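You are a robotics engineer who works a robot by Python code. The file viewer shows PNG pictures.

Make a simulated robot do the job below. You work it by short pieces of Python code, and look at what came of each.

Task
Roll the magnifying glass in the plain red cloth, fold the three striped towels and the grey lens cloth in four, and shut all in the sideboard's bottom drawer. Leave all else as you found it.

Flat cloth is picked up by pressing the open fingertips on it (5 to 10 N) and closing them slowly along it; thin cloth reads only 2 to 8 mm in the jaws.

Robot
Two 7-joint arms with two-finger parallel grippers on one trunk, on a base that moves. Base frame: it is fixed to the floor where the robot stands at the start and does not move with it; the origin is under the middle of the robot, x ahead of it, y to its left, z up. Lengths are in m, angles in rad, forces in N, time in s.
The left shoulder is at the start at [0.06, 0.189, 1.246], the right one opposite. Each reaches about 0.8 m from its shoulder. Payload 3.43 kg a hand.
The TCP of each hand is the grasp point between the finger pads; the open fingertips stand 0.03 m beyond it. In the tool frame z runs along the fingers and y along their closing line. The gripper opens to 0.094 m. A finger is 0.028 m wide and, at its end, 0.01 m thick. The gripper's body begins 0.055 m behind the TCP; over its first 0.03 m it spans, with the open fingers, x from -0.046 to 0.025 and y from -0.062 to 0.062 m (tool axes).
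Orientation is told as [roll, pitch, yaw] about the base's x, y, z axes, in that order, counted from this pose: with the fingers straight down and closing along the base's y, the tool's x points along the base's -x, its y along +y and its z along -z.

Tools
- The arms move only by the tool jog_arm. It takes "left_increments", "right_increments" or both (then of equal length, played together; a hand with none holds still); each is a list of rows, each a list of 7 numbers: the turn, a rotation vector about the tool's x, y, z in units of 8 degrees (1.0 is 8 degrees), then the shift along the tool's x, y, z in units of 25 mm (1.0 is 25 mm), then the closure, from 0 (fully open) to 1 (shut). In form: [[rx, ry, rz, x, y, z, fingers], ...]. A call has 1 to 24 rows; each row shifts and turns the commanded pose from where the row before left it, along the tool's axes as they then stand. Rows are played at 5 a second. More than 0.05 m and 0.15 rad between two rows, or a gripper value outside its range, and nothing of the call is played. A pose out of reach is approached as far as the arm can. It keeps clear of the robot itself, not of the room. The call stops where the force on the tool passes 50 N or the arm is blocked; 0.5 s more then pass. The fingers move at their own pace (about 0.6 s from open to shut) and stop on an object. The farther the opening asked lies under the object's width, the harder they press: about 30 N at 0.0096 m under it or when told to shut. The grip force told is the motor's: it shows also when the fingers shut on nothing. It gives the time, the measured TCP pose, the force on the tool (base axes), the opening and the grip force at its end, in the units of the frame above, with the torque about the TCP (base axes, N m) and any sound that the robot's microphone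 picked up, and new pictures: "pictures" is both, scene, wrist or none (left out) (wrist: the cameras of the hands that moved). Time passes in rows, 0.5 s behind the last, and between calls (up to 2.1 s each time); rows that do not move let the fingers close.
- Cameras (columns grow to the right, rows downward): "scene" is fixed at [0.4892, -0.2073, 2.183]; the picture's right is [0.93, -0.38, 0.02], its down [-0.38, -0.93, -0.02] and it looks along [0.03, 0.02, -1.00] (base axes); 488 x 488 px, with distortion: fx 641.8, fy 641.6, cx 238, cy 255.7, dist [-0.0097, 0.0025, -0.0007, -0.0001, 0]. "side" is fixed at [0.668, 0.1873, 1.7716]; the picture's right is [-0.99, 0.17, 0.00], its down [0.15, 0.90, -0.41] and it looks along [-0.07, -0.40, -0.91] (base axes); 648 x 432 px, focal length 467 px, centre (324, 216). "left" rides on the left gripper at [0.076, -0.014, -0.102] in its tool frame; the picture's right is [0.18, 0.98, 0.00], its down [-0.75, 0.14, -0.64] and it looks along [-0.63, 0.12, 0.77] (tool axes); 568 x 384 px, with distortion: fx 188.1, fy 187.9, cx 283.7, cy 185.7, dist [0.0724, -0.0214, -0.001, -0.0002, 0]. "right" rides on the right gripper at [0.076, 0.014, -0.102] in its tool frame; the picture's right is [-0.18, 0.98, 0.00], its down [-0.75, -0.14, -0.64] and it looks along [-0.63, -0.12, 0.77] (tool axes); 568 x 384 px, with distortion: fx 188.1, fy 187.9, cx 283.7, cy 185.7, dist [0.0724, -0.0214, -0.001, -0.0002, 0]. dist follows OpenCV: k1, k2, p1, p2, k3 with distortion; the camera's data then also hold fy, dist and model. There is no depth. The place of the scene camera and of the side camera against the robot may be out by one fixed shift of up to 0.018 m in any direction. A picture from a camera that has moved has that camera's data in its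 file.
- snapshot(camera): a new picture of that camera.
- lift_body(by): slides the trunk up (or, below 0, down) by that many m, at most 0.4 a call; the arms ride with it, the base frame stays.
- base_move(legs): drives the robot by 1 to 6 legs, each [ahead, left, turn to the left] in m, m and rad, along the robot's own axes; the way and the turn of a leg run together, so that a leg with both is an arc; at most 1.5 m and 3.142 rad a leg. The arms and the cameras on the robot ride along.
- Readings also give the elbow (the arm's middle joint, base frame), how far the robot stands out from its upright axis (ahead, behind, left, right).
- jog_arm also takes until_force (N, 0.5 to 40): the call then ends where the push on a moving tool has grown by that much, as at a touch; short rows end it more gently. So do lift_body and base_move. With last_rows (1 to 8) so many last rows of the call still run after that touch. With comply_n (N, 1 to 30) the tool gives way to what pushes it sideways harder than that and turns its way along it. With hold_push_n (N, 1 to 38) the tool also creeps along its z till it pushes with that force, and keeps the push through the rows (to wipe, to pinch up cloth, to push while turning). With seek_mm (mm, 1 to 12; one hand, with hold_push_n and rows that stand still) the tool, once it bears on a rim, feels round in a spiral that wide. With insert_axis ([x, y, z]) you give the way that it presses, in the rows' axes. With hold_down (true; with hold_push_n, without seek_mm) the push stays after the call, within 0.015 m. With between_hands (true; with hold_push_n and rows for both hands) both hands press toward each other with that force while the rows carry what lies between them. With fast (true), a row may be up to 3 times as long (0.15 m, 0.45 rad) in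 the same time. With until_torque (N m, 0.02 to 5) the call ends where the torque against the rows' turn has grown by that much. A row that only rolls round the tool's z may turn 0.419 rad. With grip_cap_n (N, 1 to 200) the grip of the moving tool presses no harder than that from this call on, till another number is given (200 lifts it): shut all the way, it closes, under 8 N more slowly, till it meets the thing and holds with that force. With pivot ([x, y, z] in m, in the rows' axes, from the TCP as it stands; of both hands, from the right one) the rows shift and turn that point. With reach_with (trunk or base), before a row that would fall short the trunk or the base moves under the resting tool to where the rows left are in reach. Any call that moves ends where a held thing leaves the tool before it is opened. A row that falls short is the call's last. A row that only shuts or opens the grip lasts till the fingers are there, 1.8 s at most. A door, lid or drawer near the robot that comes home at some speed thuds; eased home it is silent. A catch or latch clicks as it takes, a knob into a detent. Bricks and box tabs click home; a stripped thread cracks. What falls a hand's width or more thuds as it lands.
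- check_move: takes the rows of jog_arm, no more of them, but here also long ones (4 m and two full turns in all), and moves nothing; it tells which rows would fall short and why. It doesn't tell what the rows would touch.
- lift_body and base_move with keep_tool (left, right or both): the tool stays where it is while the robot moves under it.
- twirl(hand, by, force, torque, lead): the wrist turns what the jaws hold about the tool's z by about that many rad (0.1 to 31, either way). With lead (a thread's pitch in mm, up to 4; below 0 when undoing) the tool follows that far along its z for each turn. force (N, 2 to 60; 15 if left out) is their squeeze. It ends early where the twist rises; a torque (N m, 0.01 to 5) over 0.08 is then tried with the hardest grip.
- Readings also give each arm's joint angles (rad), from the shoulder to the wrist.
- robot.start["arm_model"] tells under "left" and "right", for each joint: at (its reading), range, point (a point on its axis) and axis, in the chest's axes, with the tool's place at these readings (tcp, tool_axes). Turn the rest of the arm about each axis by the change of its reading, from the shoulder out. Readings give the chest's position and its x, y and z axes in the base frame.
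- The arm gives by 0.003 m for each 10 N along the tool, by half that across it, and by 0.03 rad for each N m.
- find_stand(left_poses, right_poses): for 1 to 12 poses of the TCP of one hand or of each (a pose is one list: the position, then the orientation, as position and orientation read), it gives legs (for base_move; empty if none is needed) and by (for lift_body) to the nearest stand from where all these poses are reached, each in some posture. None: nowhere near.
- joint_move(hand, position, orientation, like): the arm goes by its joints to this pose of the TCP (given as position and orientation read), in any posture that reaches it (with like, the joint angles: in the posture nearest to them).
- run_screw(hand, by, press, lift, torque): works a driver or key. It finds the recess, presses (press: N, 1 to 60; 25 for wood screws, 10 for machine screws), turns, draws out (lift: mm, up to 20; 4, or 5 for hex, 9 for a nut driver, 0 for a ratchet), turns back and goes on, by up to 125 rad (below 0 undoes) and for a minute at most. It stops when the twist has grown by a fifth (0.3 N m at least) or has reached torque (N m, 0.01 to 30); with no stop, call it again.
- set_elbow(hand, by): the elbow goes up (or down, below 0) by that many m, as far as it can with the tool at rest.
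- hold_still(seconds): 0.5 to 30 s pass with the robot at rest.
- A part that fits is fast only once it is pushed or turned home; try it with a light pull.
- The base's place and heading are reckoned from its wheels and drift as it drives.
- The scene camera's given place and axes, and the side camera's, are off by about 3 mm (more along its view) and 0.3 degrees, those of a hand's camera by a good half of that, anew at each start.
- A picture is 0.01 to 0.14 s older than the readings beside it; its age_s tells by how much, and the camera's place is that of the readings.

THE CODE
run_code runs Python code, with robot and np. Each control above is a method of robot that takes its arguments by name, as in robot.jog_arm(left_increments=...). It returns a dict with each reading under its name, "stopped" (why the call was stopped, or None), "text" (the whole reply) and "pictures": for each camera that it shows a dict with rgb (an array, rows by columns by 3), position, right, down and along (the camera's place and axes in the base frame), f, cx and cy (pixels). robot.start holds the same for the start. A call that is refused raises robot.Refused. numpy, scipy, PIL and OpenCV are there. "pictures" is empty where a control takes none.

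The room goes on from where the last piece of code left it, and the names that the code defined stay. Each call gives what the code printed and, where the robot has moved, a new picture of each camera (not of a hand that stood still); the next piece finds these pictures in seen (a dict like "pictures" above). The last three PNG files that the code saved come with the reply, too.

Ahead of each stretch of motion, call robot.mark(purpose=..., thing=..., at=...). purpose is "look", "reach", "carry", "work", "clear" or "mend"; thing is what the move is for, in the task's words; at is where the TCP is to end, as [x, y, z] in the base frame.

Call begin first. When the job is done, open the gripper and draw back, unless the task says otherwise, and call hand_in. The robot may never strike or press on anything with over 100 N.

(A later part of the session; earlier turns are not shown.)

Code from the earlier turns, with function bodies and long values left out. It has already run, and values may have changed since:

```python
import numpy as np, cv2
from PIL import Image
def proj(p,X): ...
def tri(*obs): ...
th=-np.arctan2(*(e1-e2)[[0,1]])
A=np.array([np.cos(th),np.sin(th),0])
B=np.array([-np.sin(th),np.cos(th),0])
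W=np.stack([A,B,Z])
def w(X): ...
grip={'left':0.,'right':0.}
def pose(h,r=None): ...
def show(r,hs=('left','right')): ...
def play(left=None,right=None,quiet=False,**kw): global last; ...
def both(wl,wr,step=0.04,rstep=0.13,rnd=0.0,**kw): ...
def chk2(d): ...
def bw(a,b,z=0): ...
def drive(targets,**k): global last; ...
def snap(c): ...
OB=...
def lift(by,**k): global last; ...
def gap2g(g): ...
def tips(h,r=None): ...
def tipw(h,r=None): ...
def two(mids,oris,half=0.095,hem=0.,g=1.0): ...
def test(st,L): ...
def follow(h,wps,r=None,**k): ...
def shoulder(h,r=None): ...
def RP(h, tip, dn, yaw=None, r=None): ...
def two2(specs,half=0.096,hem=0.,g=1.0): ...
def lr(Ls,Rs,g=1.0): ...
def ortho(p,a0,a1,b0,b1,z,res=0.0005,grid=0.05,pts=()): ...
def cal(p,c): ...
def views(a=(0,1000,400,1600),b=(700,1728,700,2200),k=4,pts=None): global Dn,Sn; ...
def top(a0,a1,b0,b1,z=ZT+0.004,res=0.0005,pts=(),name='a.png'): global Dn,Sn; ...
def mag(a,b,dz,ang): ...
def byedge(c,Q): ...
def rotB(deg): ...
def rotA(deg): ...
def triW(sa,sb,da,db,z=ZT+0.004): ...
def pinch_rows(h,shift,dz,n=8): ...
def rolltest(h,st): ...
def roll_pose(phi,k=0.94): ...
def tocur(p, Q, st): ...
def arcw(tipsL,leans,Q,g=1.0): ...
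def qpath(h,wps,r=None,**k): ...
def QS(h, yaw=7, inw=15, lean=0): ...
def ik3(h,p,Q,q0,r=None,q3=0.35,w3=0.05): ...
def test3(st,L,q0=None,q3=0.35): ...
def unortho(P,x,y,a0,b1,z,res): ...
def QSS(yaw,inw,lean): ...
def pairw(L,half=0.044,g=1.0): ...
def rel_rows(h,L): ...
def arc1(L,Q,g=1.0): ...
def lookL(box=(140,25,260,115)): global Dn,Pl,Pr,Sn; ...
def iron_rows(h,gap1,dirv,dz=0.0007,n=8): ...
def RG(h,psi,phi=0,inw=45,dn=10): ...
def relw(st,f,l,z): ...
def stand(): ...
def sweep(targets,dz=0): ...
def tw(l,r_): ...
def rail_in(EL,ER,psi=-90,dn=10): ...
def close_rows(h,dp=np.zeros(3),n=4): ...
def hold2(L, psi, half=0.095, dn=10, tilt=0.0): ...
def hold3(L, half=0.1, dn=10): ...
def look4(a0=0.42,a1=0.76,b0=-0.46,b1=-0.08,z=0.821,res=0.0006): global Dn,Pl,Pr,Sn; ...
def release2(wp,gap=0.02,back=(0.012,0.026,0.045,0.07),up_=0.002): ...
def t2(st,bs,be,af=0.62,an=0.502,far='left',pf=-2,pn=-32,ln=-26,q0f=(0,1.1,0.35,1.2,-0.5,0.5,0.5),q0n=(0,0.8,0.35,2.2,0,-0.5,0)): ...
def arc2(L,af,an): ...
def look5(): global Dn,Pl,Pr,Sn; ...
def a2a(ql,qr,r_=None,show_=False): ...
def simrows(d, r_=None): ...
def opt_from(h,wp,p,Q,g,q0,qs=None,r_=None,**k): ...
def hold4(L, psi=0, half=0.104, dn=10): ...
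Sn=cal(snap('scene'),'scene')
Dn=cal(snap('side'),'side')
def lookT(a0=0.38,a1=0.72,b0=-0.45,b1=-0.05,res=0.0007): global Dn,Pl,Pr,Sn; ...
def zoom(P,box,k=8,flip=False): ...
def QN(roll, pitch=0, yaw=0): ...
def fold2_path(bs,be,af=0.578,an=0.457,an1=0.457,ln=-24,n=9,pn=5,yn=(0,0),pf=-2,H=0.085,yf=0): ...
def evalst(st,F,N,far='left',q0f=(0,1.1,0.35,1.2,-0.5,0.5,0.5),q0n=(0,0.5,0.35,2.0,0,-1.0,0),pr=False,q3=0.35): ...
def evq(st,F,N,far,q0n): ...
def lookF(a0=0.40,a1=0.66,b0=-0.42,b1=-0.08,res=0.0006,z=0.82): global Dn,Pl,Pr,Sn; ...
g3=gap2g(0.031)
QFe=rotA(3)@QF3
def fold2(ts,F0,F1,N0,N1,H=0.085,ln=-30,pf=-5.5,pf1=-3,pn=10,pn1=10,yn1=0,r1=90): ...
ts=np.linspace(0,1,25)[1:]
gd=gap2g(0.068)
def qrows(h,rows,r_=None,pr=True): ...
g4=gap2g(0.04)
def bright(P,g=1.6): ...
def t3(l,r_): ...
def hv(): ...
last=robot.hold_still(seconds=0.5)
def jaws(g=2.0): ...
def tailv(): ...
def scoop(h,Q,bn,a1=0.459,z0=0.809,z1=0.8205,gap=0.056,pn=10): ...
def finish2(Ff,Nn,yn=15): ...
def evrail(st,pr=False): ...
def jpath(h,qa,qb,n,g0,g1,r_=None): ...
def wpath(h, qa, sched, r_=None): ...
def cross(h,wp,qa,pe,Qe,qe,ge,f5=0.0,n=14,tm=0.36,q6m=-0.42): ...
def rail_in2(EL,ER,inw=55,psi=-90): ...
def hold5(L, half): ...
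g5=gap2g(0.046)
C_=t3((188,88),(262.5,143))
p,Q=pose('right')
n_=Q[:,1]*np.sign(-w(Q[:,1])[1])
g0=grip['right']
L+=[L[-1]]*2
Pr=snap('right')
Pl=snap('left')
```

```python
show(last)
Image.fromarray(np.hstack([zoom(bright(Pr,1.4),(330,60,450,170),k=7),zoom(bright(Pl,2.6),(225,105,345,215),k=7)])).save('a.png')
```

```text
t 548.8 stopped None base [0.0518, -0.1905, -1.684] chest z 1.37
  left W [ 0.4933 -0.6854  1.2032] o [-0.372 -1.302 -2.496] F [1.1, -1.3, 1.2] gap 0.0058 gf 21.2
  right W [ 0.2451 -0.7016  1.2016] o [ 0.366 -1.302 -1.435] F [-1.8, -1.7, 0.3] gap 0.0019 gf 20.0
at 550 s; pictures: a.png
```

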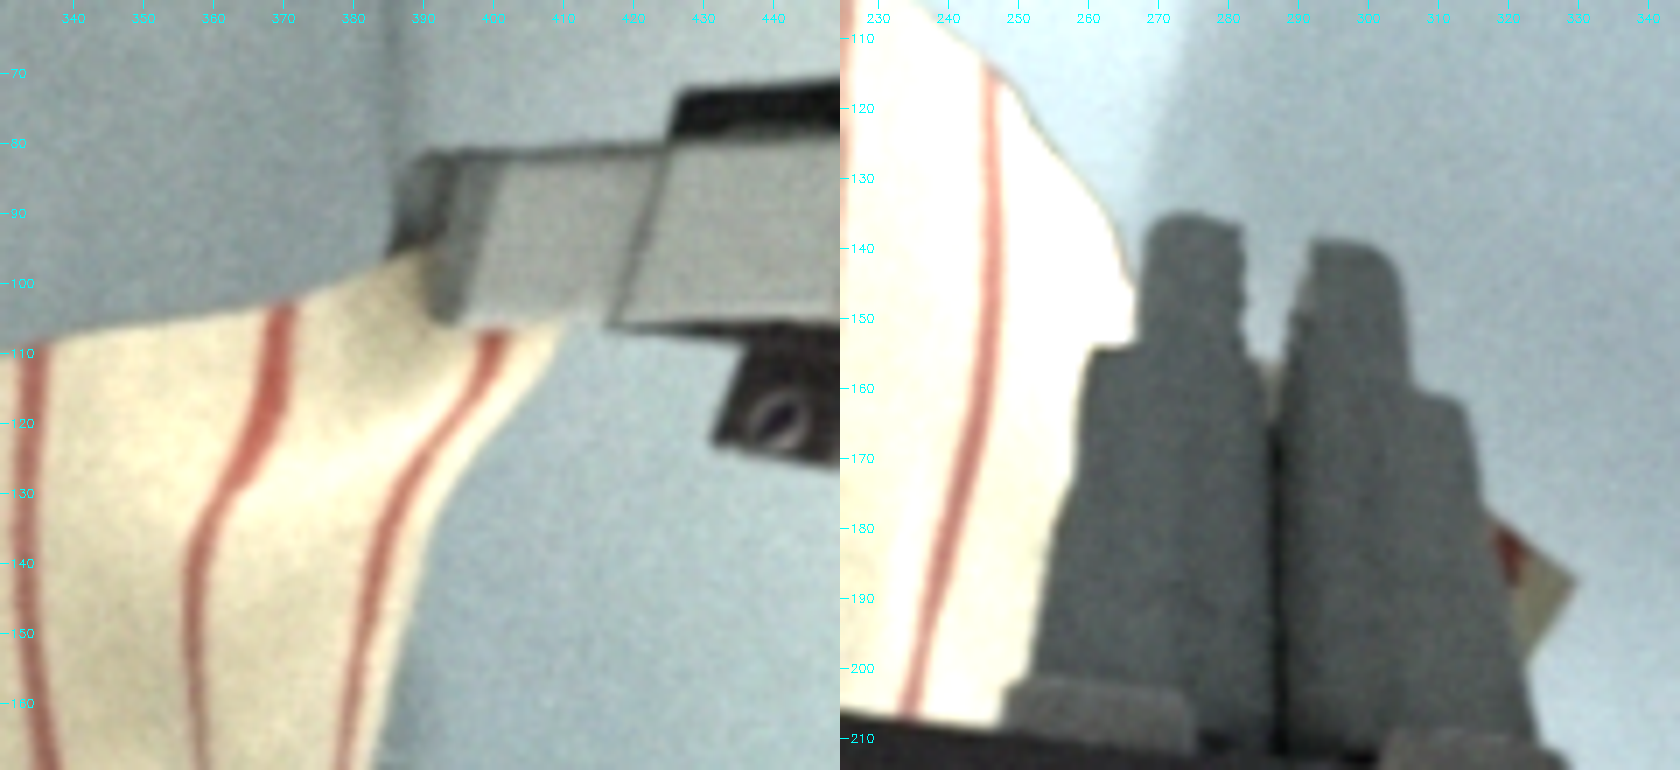

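```python
st=stand();cp_=relw(st,0.325,0,1.22);hf=0.103
wl,wr=hold5([(0.368,-0.66,1.212,20,-90,47),(0.36,-0.59,1.245,40,-87,45),(0.335,-0.525,1.275,55,-82,45),(0.27,-0.49,1.255,60,-77,45),(cp_[0],cp_[1],1.215,62,st[2],45)],hf)
d=both(wl,wr,step=0.022,rnd=0.02);print(len(d['left']));simrows(d);q_=qrows('right',d['right'],pr=False);print(q_[:,3].round(2))
c=robot.check_move(left_increments=d['left'][:24],right_increments=d['right'][:24])['text'];print(c[:300])
```

```text
17
arm gaps [0.226 0.226 0.225 0.226 0.226 0.226 0.227 0.227 0.227 0.228 0.228 0.228
 0.228 0.228 0.228 0.228 0.228] 
hand gaps [0.26  0.255 0.251 0.249 0.247 0.245 0.243 0.243 0.244 0.244 0.243 0.244
 0.246 0.246 0.246 0.246 0.246] 
 {'rrail': 0.047} [ 0.33  0.31  0.23  2.44 -1.81 -0.83  1.28] [ 0.34  0.39  0.1   2.5  -1.8  -0.83  1.26]
[1.89 1.97 2.04 2.12 2.18 2.24 2.29 2.34 2.38 2.42 2.44 2.47 2.49 2.5
 2.51 2.51 2.51 2.5 ]
every row is in reach
at 553 s; pictures: scene, side
```

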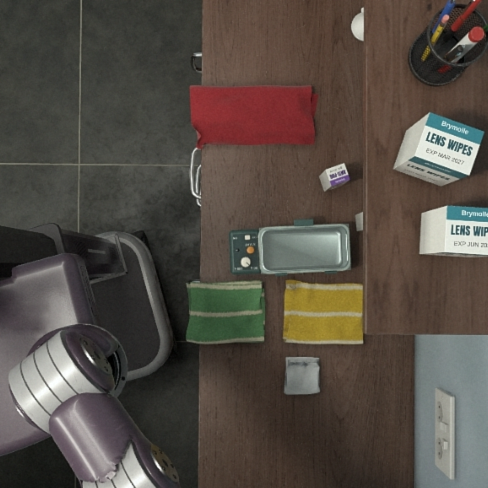

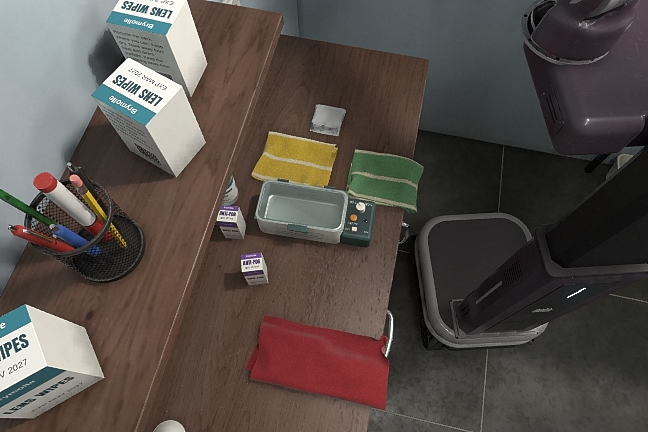

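```python
robot.mark(purpose='carry',thing='beige striped towel',at=[float(x) for x in bw(0.67,-0.31,0.93)])
play(**d);Pr=snap('right');Pl=snap('left')
Image.fromarray(np.hstack([bright(P,1.3)['rgb'][::-1,::-1] for P in(Pl,Pr)])).resize((1988,672),Image.BICUBIC).save('a.png')
sweep([(0.085,-0.312,th)])
```

```text
t 559.0 stopped None base [0.0518, -0.1905, -1.684] chest z 1.3671
  left W [ 0.3287 -0.4272  1.2353] o [-0.726 -0.361 -1.813] F [0.8, -0.4, 0.3] gap 0.0058 gf 21.2
  right W [ 0.0923 -0.4979  1.2336] o [ 0.733 -0.37  -1.553] F [-1.0, -0.3, -0.1] gap 0.0019 gf 19.7
{'rrail': 0.074, 'base-sb': 0.068}
at 560 s; pictures: scene, right, left, side, a.png
```

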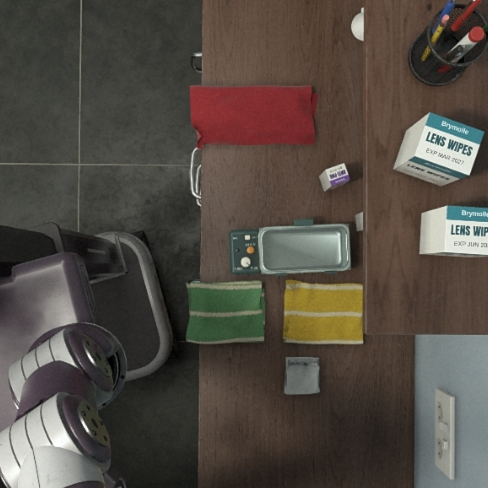

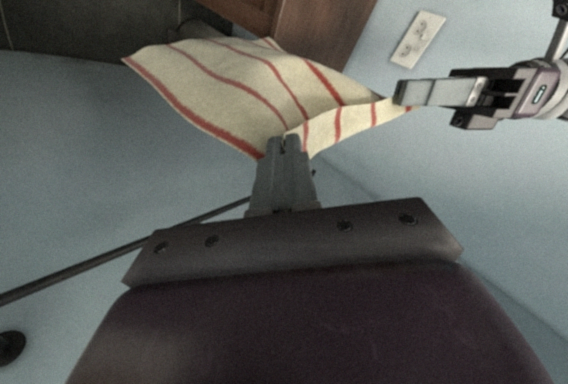

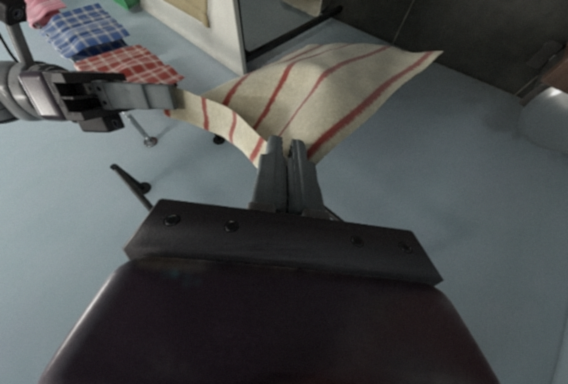

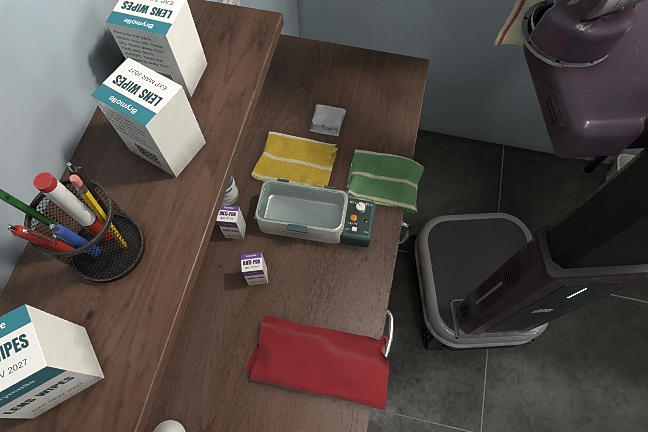

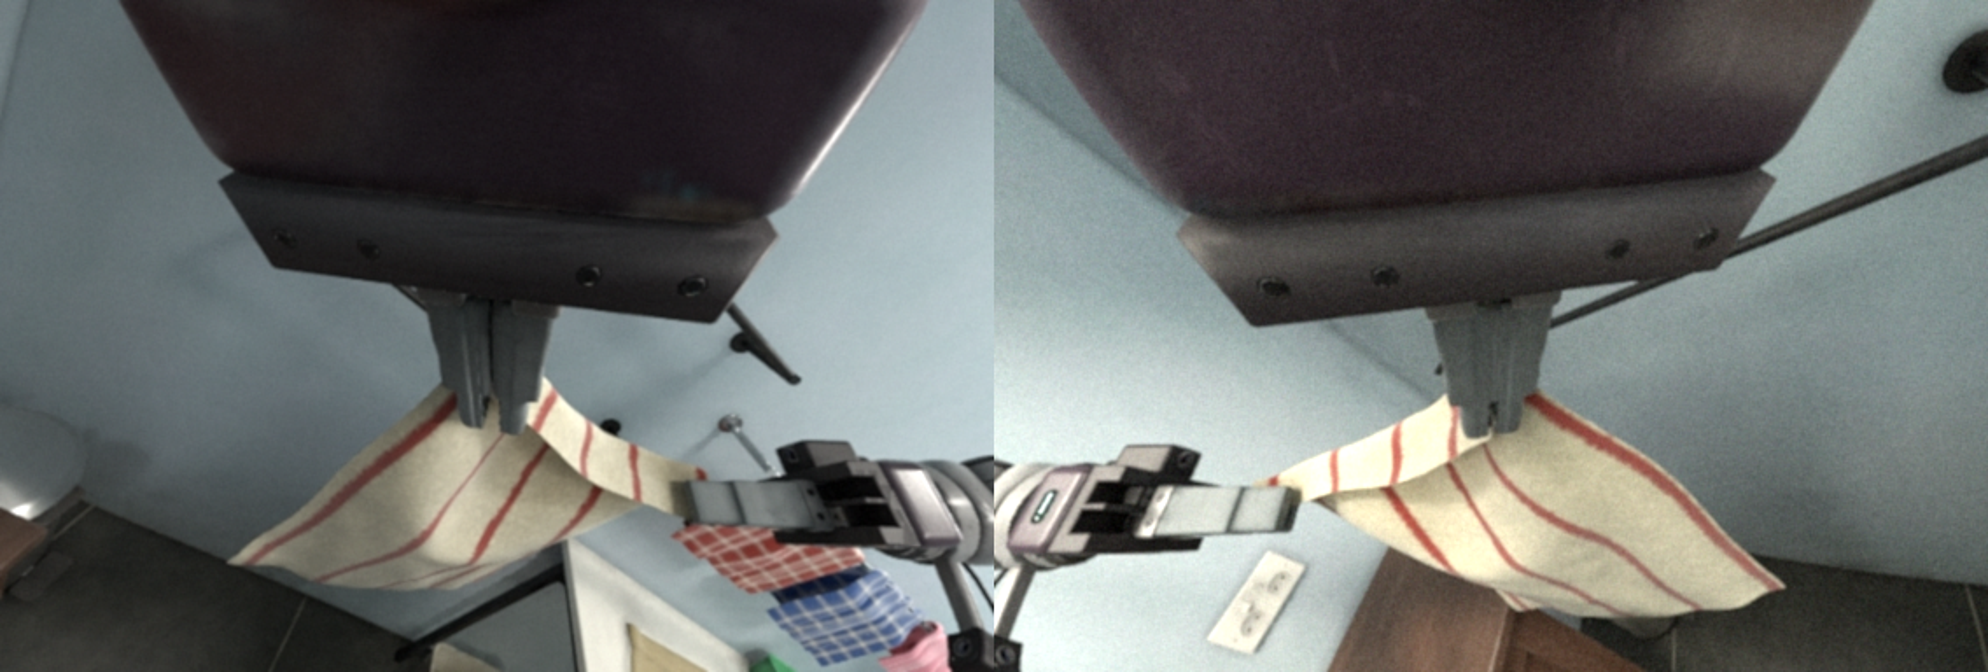

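```python
print(OB); print(th,A,B,W,g3,g4,gd,ts,hf); print(w(QFe.T[0]),w(QFe.T[1]),w(QFe.T[2]))
```

```text
{'sb': ([0.461, -0.462, 0], [0.92, 0.93, 0.82]), 'shelf': ([0.716, -0.112, 1.23], [0.92, 0.9, 1.26]), 'wall': ([-3, -2, 0], [3, -0.875, 3]), 'wall2': ([0.913, -2, 0], [3, 3, 3]), 'tab': ([-1.5, -0.86, 0.72], [-0.31, -0.19, 0.76]), 'rail': ([-0.13, -0.9, 1.06], [0.555, -0.745, 1.37]), 'box': ([0.712, 0.165, 0.8], [0.76, 0.213, 0.908]), 'cleaner': ([0.585, -0.03, 0.8], [0.78, 0.09, 0.9]), 'panel': ([0.525, -0.032, 0.8], [0.59, 0.07, 0.87]), 'bottle': ([0.82, -0.035, 0.8], [0.89, 0.03, 0.97])}
-0.39774907899904843 [ 0.9219 -0.3873  0.    ] [0.3873 0.9219 0.    ] [[ 0.9219 -0.3873  0.    ]
 [ 0.3873  0.9219  0.    ]
 [ 0.      0.      1.    ]] 0.6702127659574468 0.574468085106383 0.276595744680851 [0.0417 0.0833 0.125  0.1667 0.2083 0.25   0.2917 0.3333 0.375  0.4167
 0.4583 0.5    0.5417 0.5833 0.625  0.6667 0.7083 0.75   0.7917 0.8333
 0.875  0.9167 0.9583 1.    ] 0.103
[-0.9954  0.005  -0.0957] [-0.      0.9986  0.0523] [ 0.0958  0.0521 -0.994 ]
at 560 s; pictures: none, as the robot has not moved
```

```python
sweep([(0.085,-0.312,th)])
robot.mark(purpose='carry',thing='beige striped towel',at=[float(x) for x in bw(0.41,-0.31,1.215)])
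drive([(0.085,-0.312,th)])
lookT()
```

```text
{'rrail': 0.074, 'base-sb': 0.068}
[[ 0.0692 -0.1578  1.2863]]
t 564.7 stopped None base [-0.0437, -0.3228, -0.404] chest z 1.3671
  left W [ 0.4046 -0.1868  1.2357] o [-0.726 -0.361 -0.531] F [0.9, 0.8, -0.2] gap 0.0058 gf 21.6
  right W [ 0.4051 -0.4339  1.234 ] o [ 0.735 -0.368 -0.27 ] F [0.1, -1.1, -0.4] gap 0.0019 gf 19.5
base W [ 0.0847 -0.3145] -0.0062509210009515925
[ 0.4098 -0.2075  1.2147] [ 0.4105 -0.4129  1.2132]
at 565 s; pictures: scene, right, left, side, a.png, b.png
```

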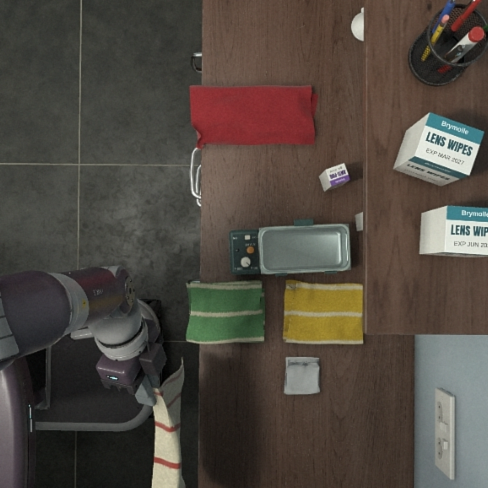

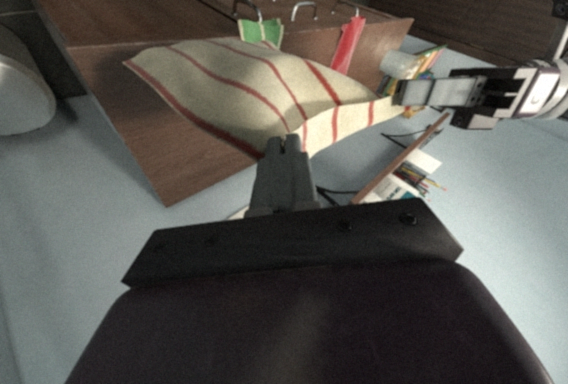

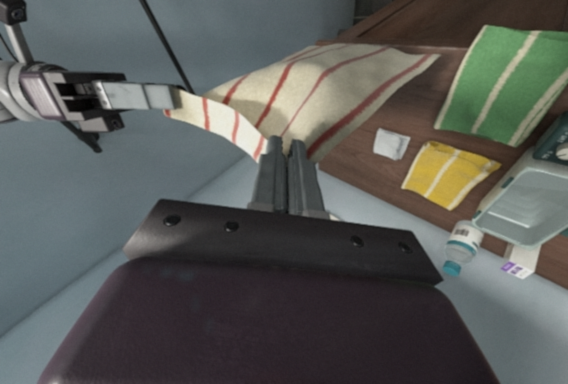

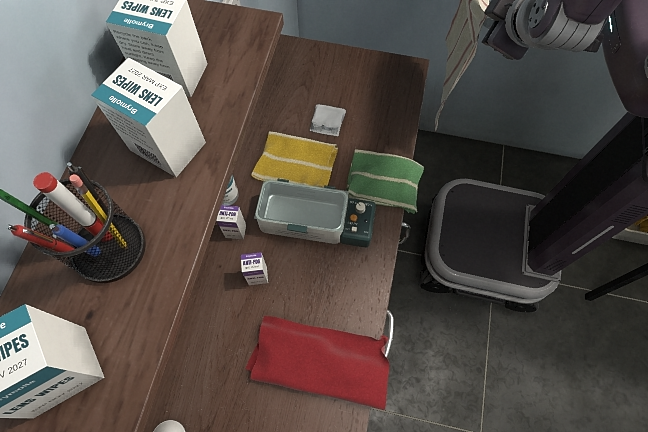

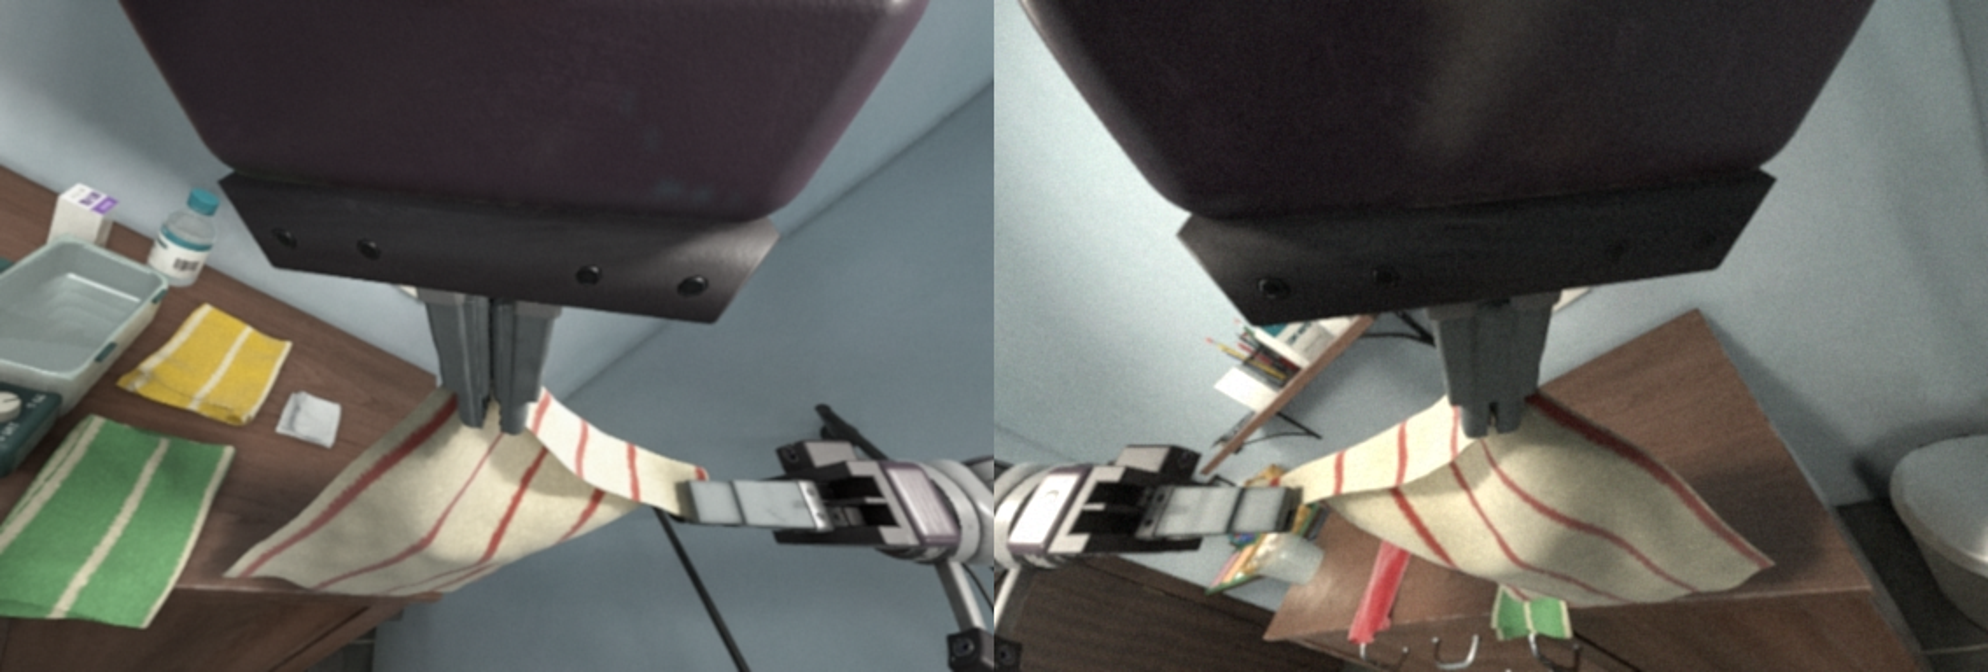

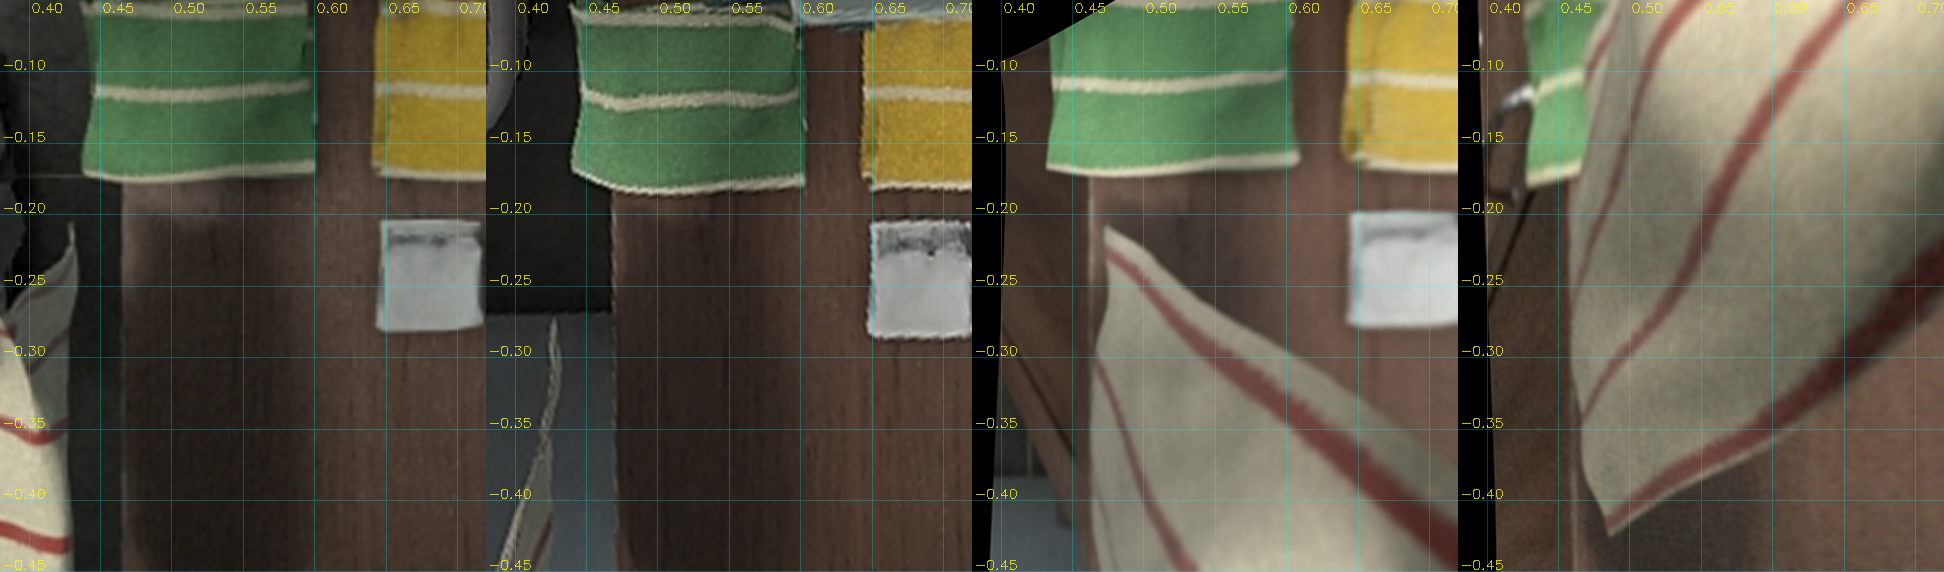

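```python
Image.fromarray(np.vstack([zoom(bright(Pl,1.3),(290,20,460,80),k=8),zoom(bright(Pr,1.3),(110,20,280,80),k=8)])).save('a.png')
X,e=tri((Pl,440,55),(Sn,182,361),(Dn,437,128));print(w(X),e)
for P,n in((Pr,'r'),):print(proj(P,X))
t3((317,42),(123,63))
```

```text
[ 0.437  -0.1933  0.9345] [0.0078, 0.0052, 0.0028]
[[265.9709  44.2906]]
[ 0.4557 -0.4339  0.8788] [0.0098, 0.0098]
at 565 s; pictures: a.png
```

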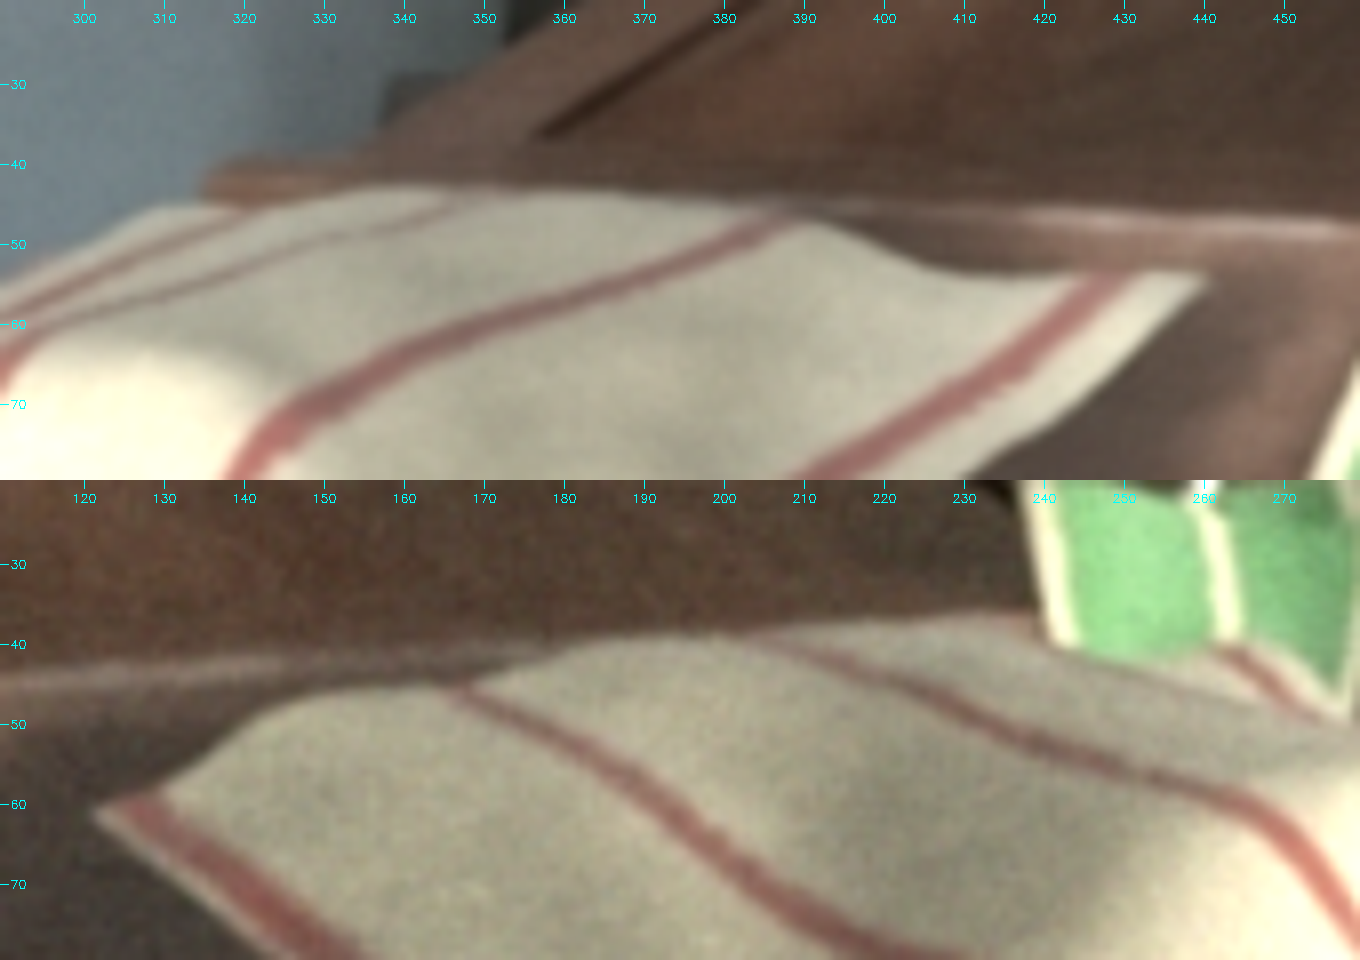

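```python
t3((388,46),(236,37));t3((350,43),(204,39));t3((323,45.5),(165,45));t3((309,45),(121,61))
Image.fromarray(np.hstack([zoom(Sn,(140,340,220,440),k=8),zoom(Dn,(410,50,490,150),k=8)])).save('a.png')
```

```text
[ 0.427  -0.2586  0.9275] [0.0022, 0.0022]
[ 0.4256 -0.3217  0.9306] [0.0013, 0.0013]
[ 0.433  -0.3811  0.9249] [0.002, 0.002]
[ 0.4505 -0.4388  0.8985] [0.0051, 0.0051]
at 565 s; pictures: a.png
```

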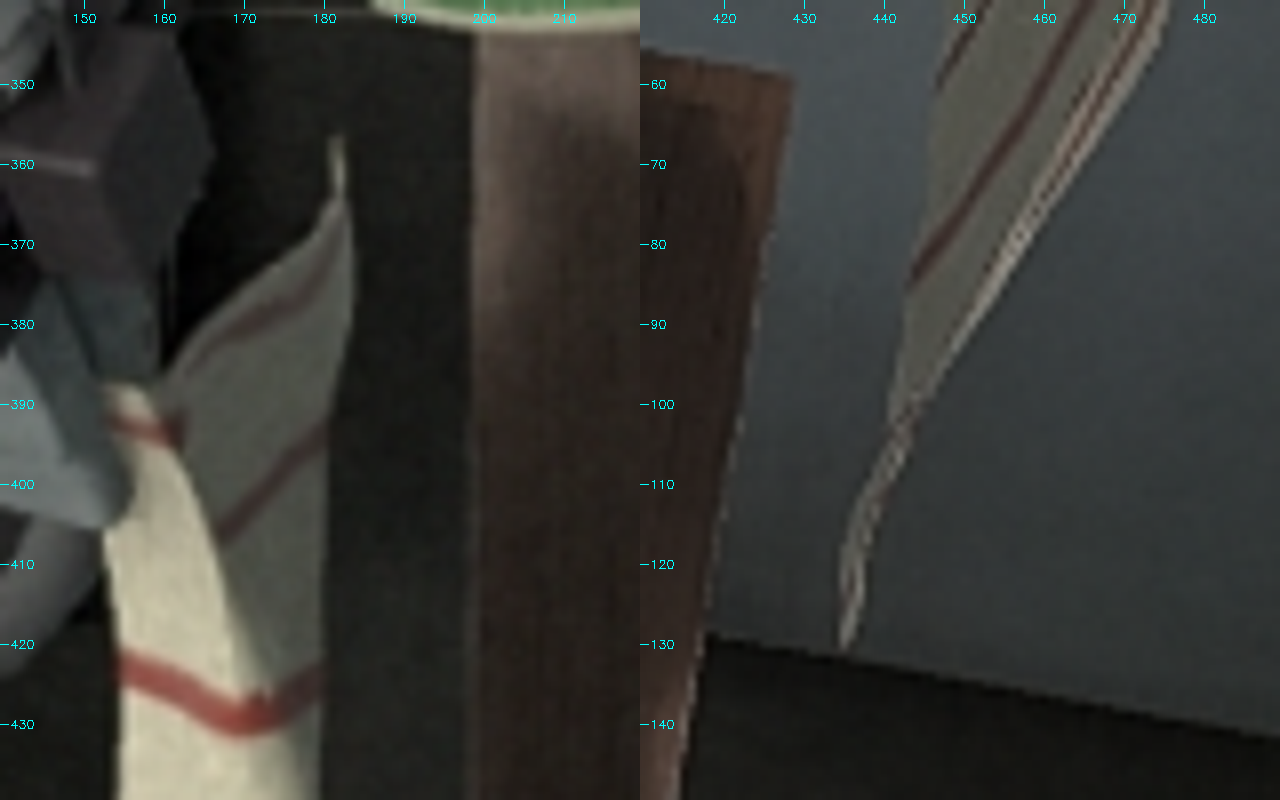

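```python
bc=-0.312
robot.mark(purpose='carry',thing='beige striped towel',at=[float(x) for x in bw(0.655,bc,0.925)])
lift(-0.19)
wl,wr=hold4([(0.47,bc,1.005,66,0,0),(0.56,bc,0.965,70,0,0),(0.62,bc,0.93,74,0,0),(0.655,bc,0.908,77,0,0)],half=hf)
d=both(wl,wr,step=0.02,rnd=0.02);g_=simrows(d);ok=chk2(d)
```

```text
t 568.0 stopped None base [-0.0438, -0.3227, -0.404] chest z 1.1765
  left W [ 0.404  -0.1878  1.0464] o [-0.726 -0.361 -0.531] F [0.8, 0.4, 0.2] gap 0.0058 gf 20.9
  right W [ 0.4053 -0.4344  1.0447] o [ 0.733 -0.37  -0.27 ] F [0.3, -1.0, -0.6] gap 0.0019 gf 19.8
arm gaps [0.228 0.228 0.228 0.228 0.228 0.228 0.228 0.228 0.228 0.228 0.228 0.228
 0.228 0.228] 
hand gaps [0.246 0.246 0.246 0.246 0.246 0.246 0.246 0.246 0.246 0.246 0.246 0.246
 0.246 0.246] 
 {} [ 0.15  1.31 -0.17  1.25 -2.26 -1.1   2.27] [ 0.15  1.27 -0.07  1.18 -2.27 -1.12  2.28]
14 every row is in reach
at 569 s; pictures: scene, right, left, side
```

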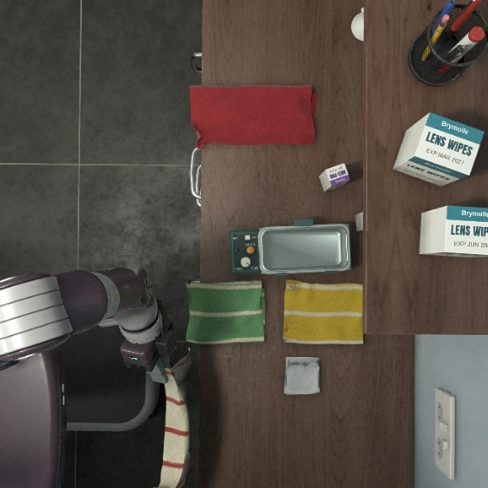

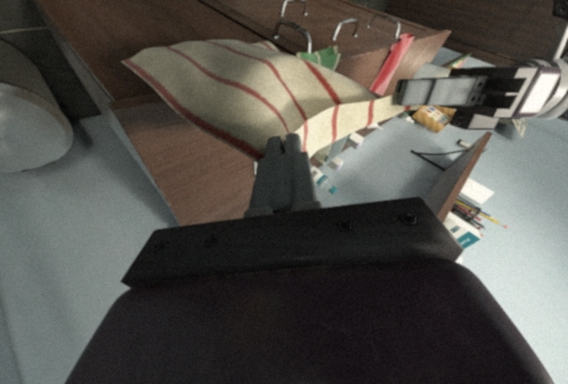

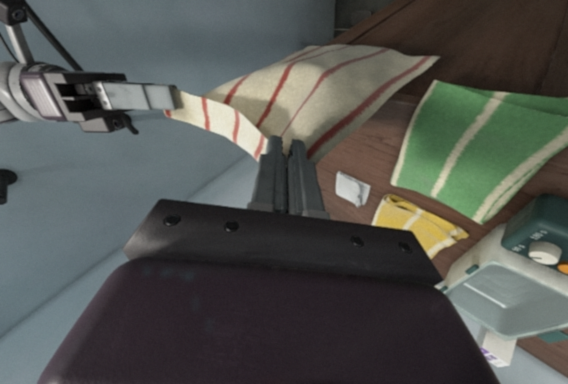

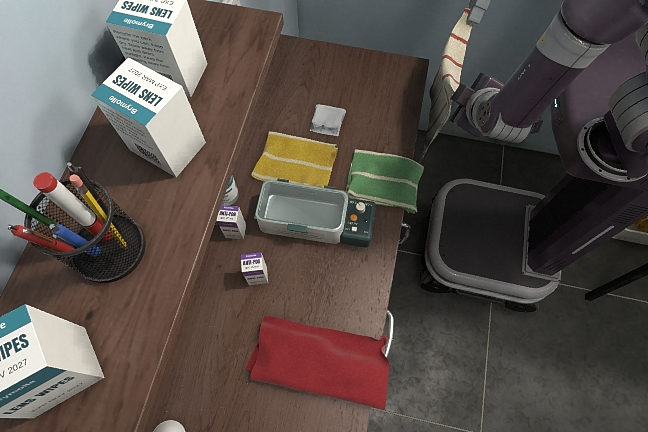

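```python
play(**d)
lookT();tailv()
```

```text
t 572.5 stopped None base [-0.0438, -0.3227, -0.404] chest z 1.1772
  left W [ 0.6563 -0.1879  0.9281] o [-0.766 -0.103 -0.522] F [0.7, 0.8, -0.2] gap 0.0058 gf 20.8
  right W [ 0.6558 -0.4352  0.9278] o [ 0.768 -0.099 -0.276] F [0.1, -1.0, -0.6] gap 0.0019 gf 19.8
[ 0.6559 -0.2088  0.9066] [ 0.6553 -0.4142  0.9063]
at 573 s; pictures: scene, right, left, side, a.png, b.png, c.png
```

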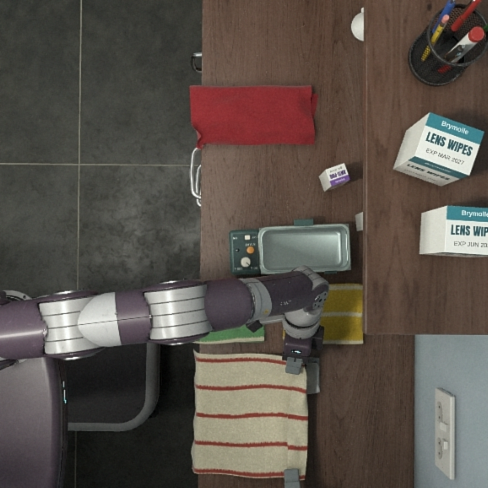

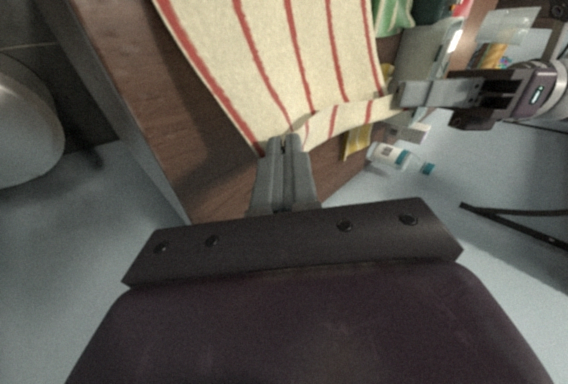

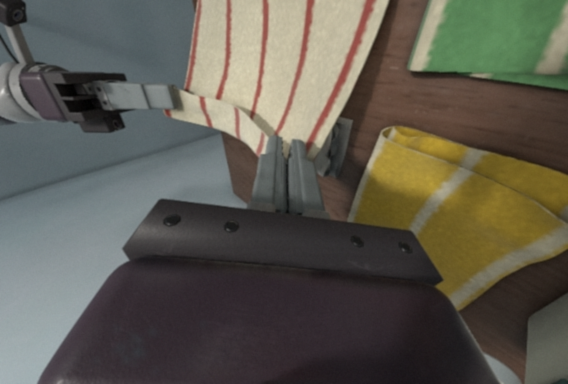

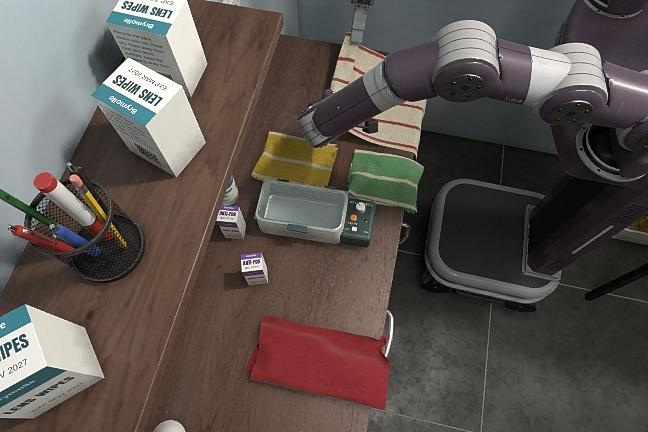

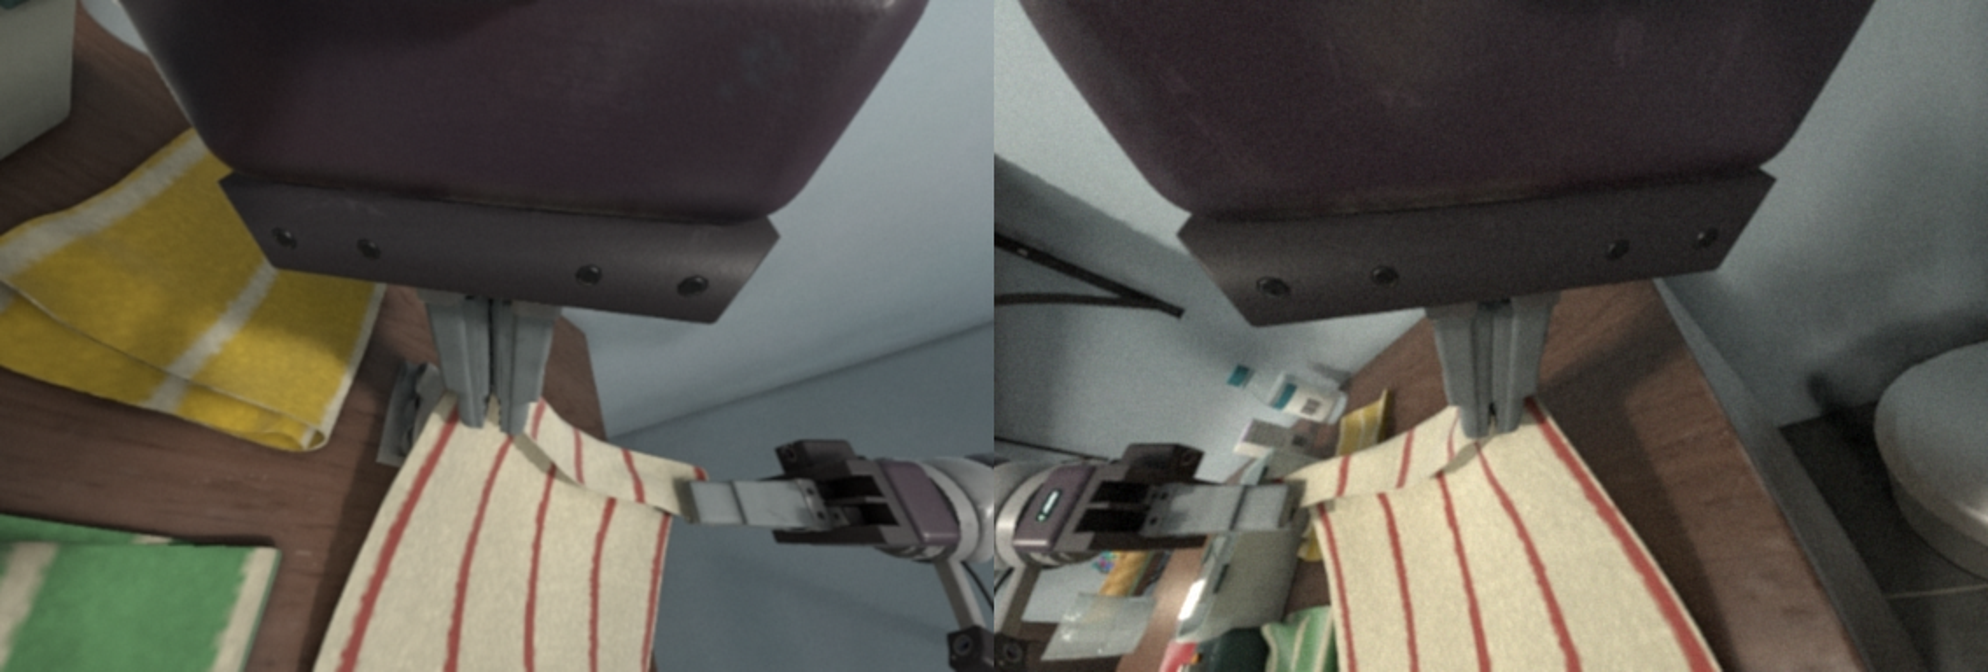

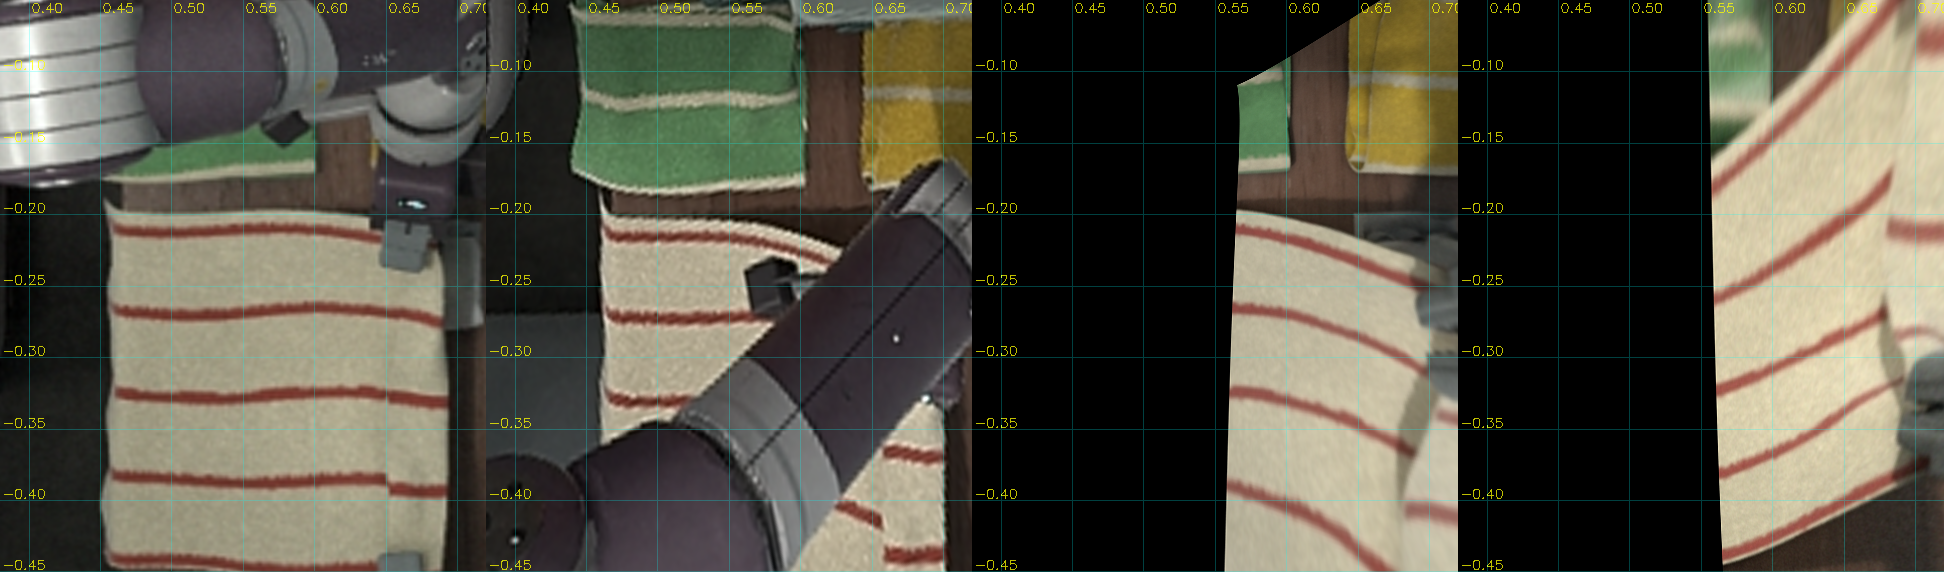

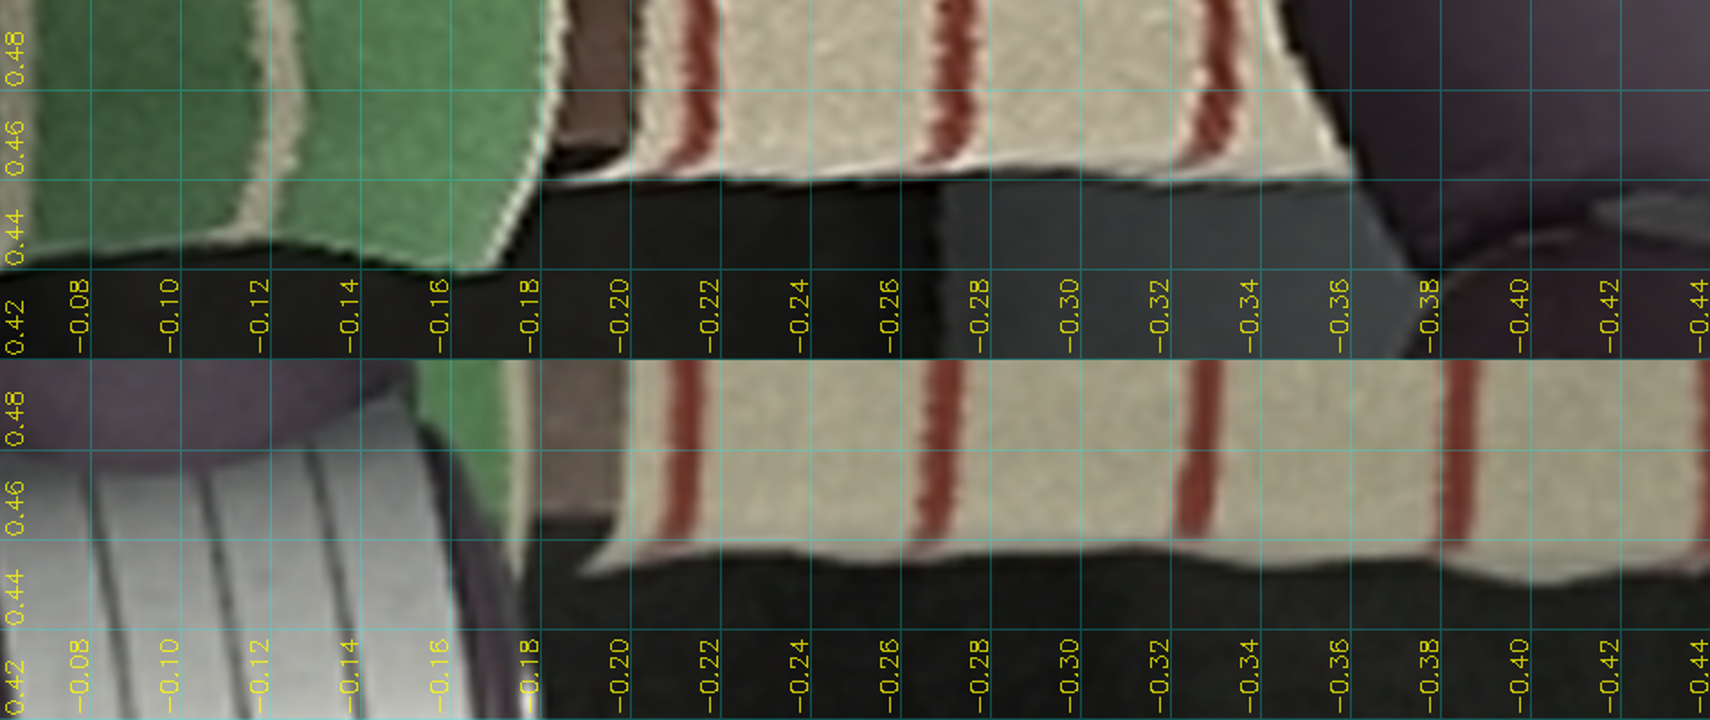

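```python
wl,wr=hold4([(0.678,bc,0.906,78,0,0)],half=hf)
d=both(wl,wr,step=0.008);g_=simrows(d)
if chk2(d): play(**d)
lookT();tailv()
```

```text
arm gaps [0.228 0.228 0.228] 
hand gaps [0.246 0.246 0.246] 
 {} [ 0.14  1.4  -0.19  1.07 -2.31 -1.18  2.38] [ 0.14  1.38 -0.11  1.01 -2.31 -1.2   2.39]
3 every row is in reach
t 574.5 stopped None base [-0.0438, -0.3227, -0.404] chest z 1.1772
  left W [ 0.6789 -0.1858  0.9276] o [-0.768 -0.086 -0.52 ] F [0.3, 0.7, 0.3] gap 0.0058 gf 21.1
  right W [ 0.6786 -0.4351  0.9279] o [ 0.767 -0.087 -0.272] F [-0.2, -1.0, -0.5] gap 0.0019 gf 19.8
[ 0.6782 -0.2068  0.9061] [ 0.6779 -0.4142  0.9064]
at 575 s; pictures: scene, right, left, side, a.png, b.png, c.png
```

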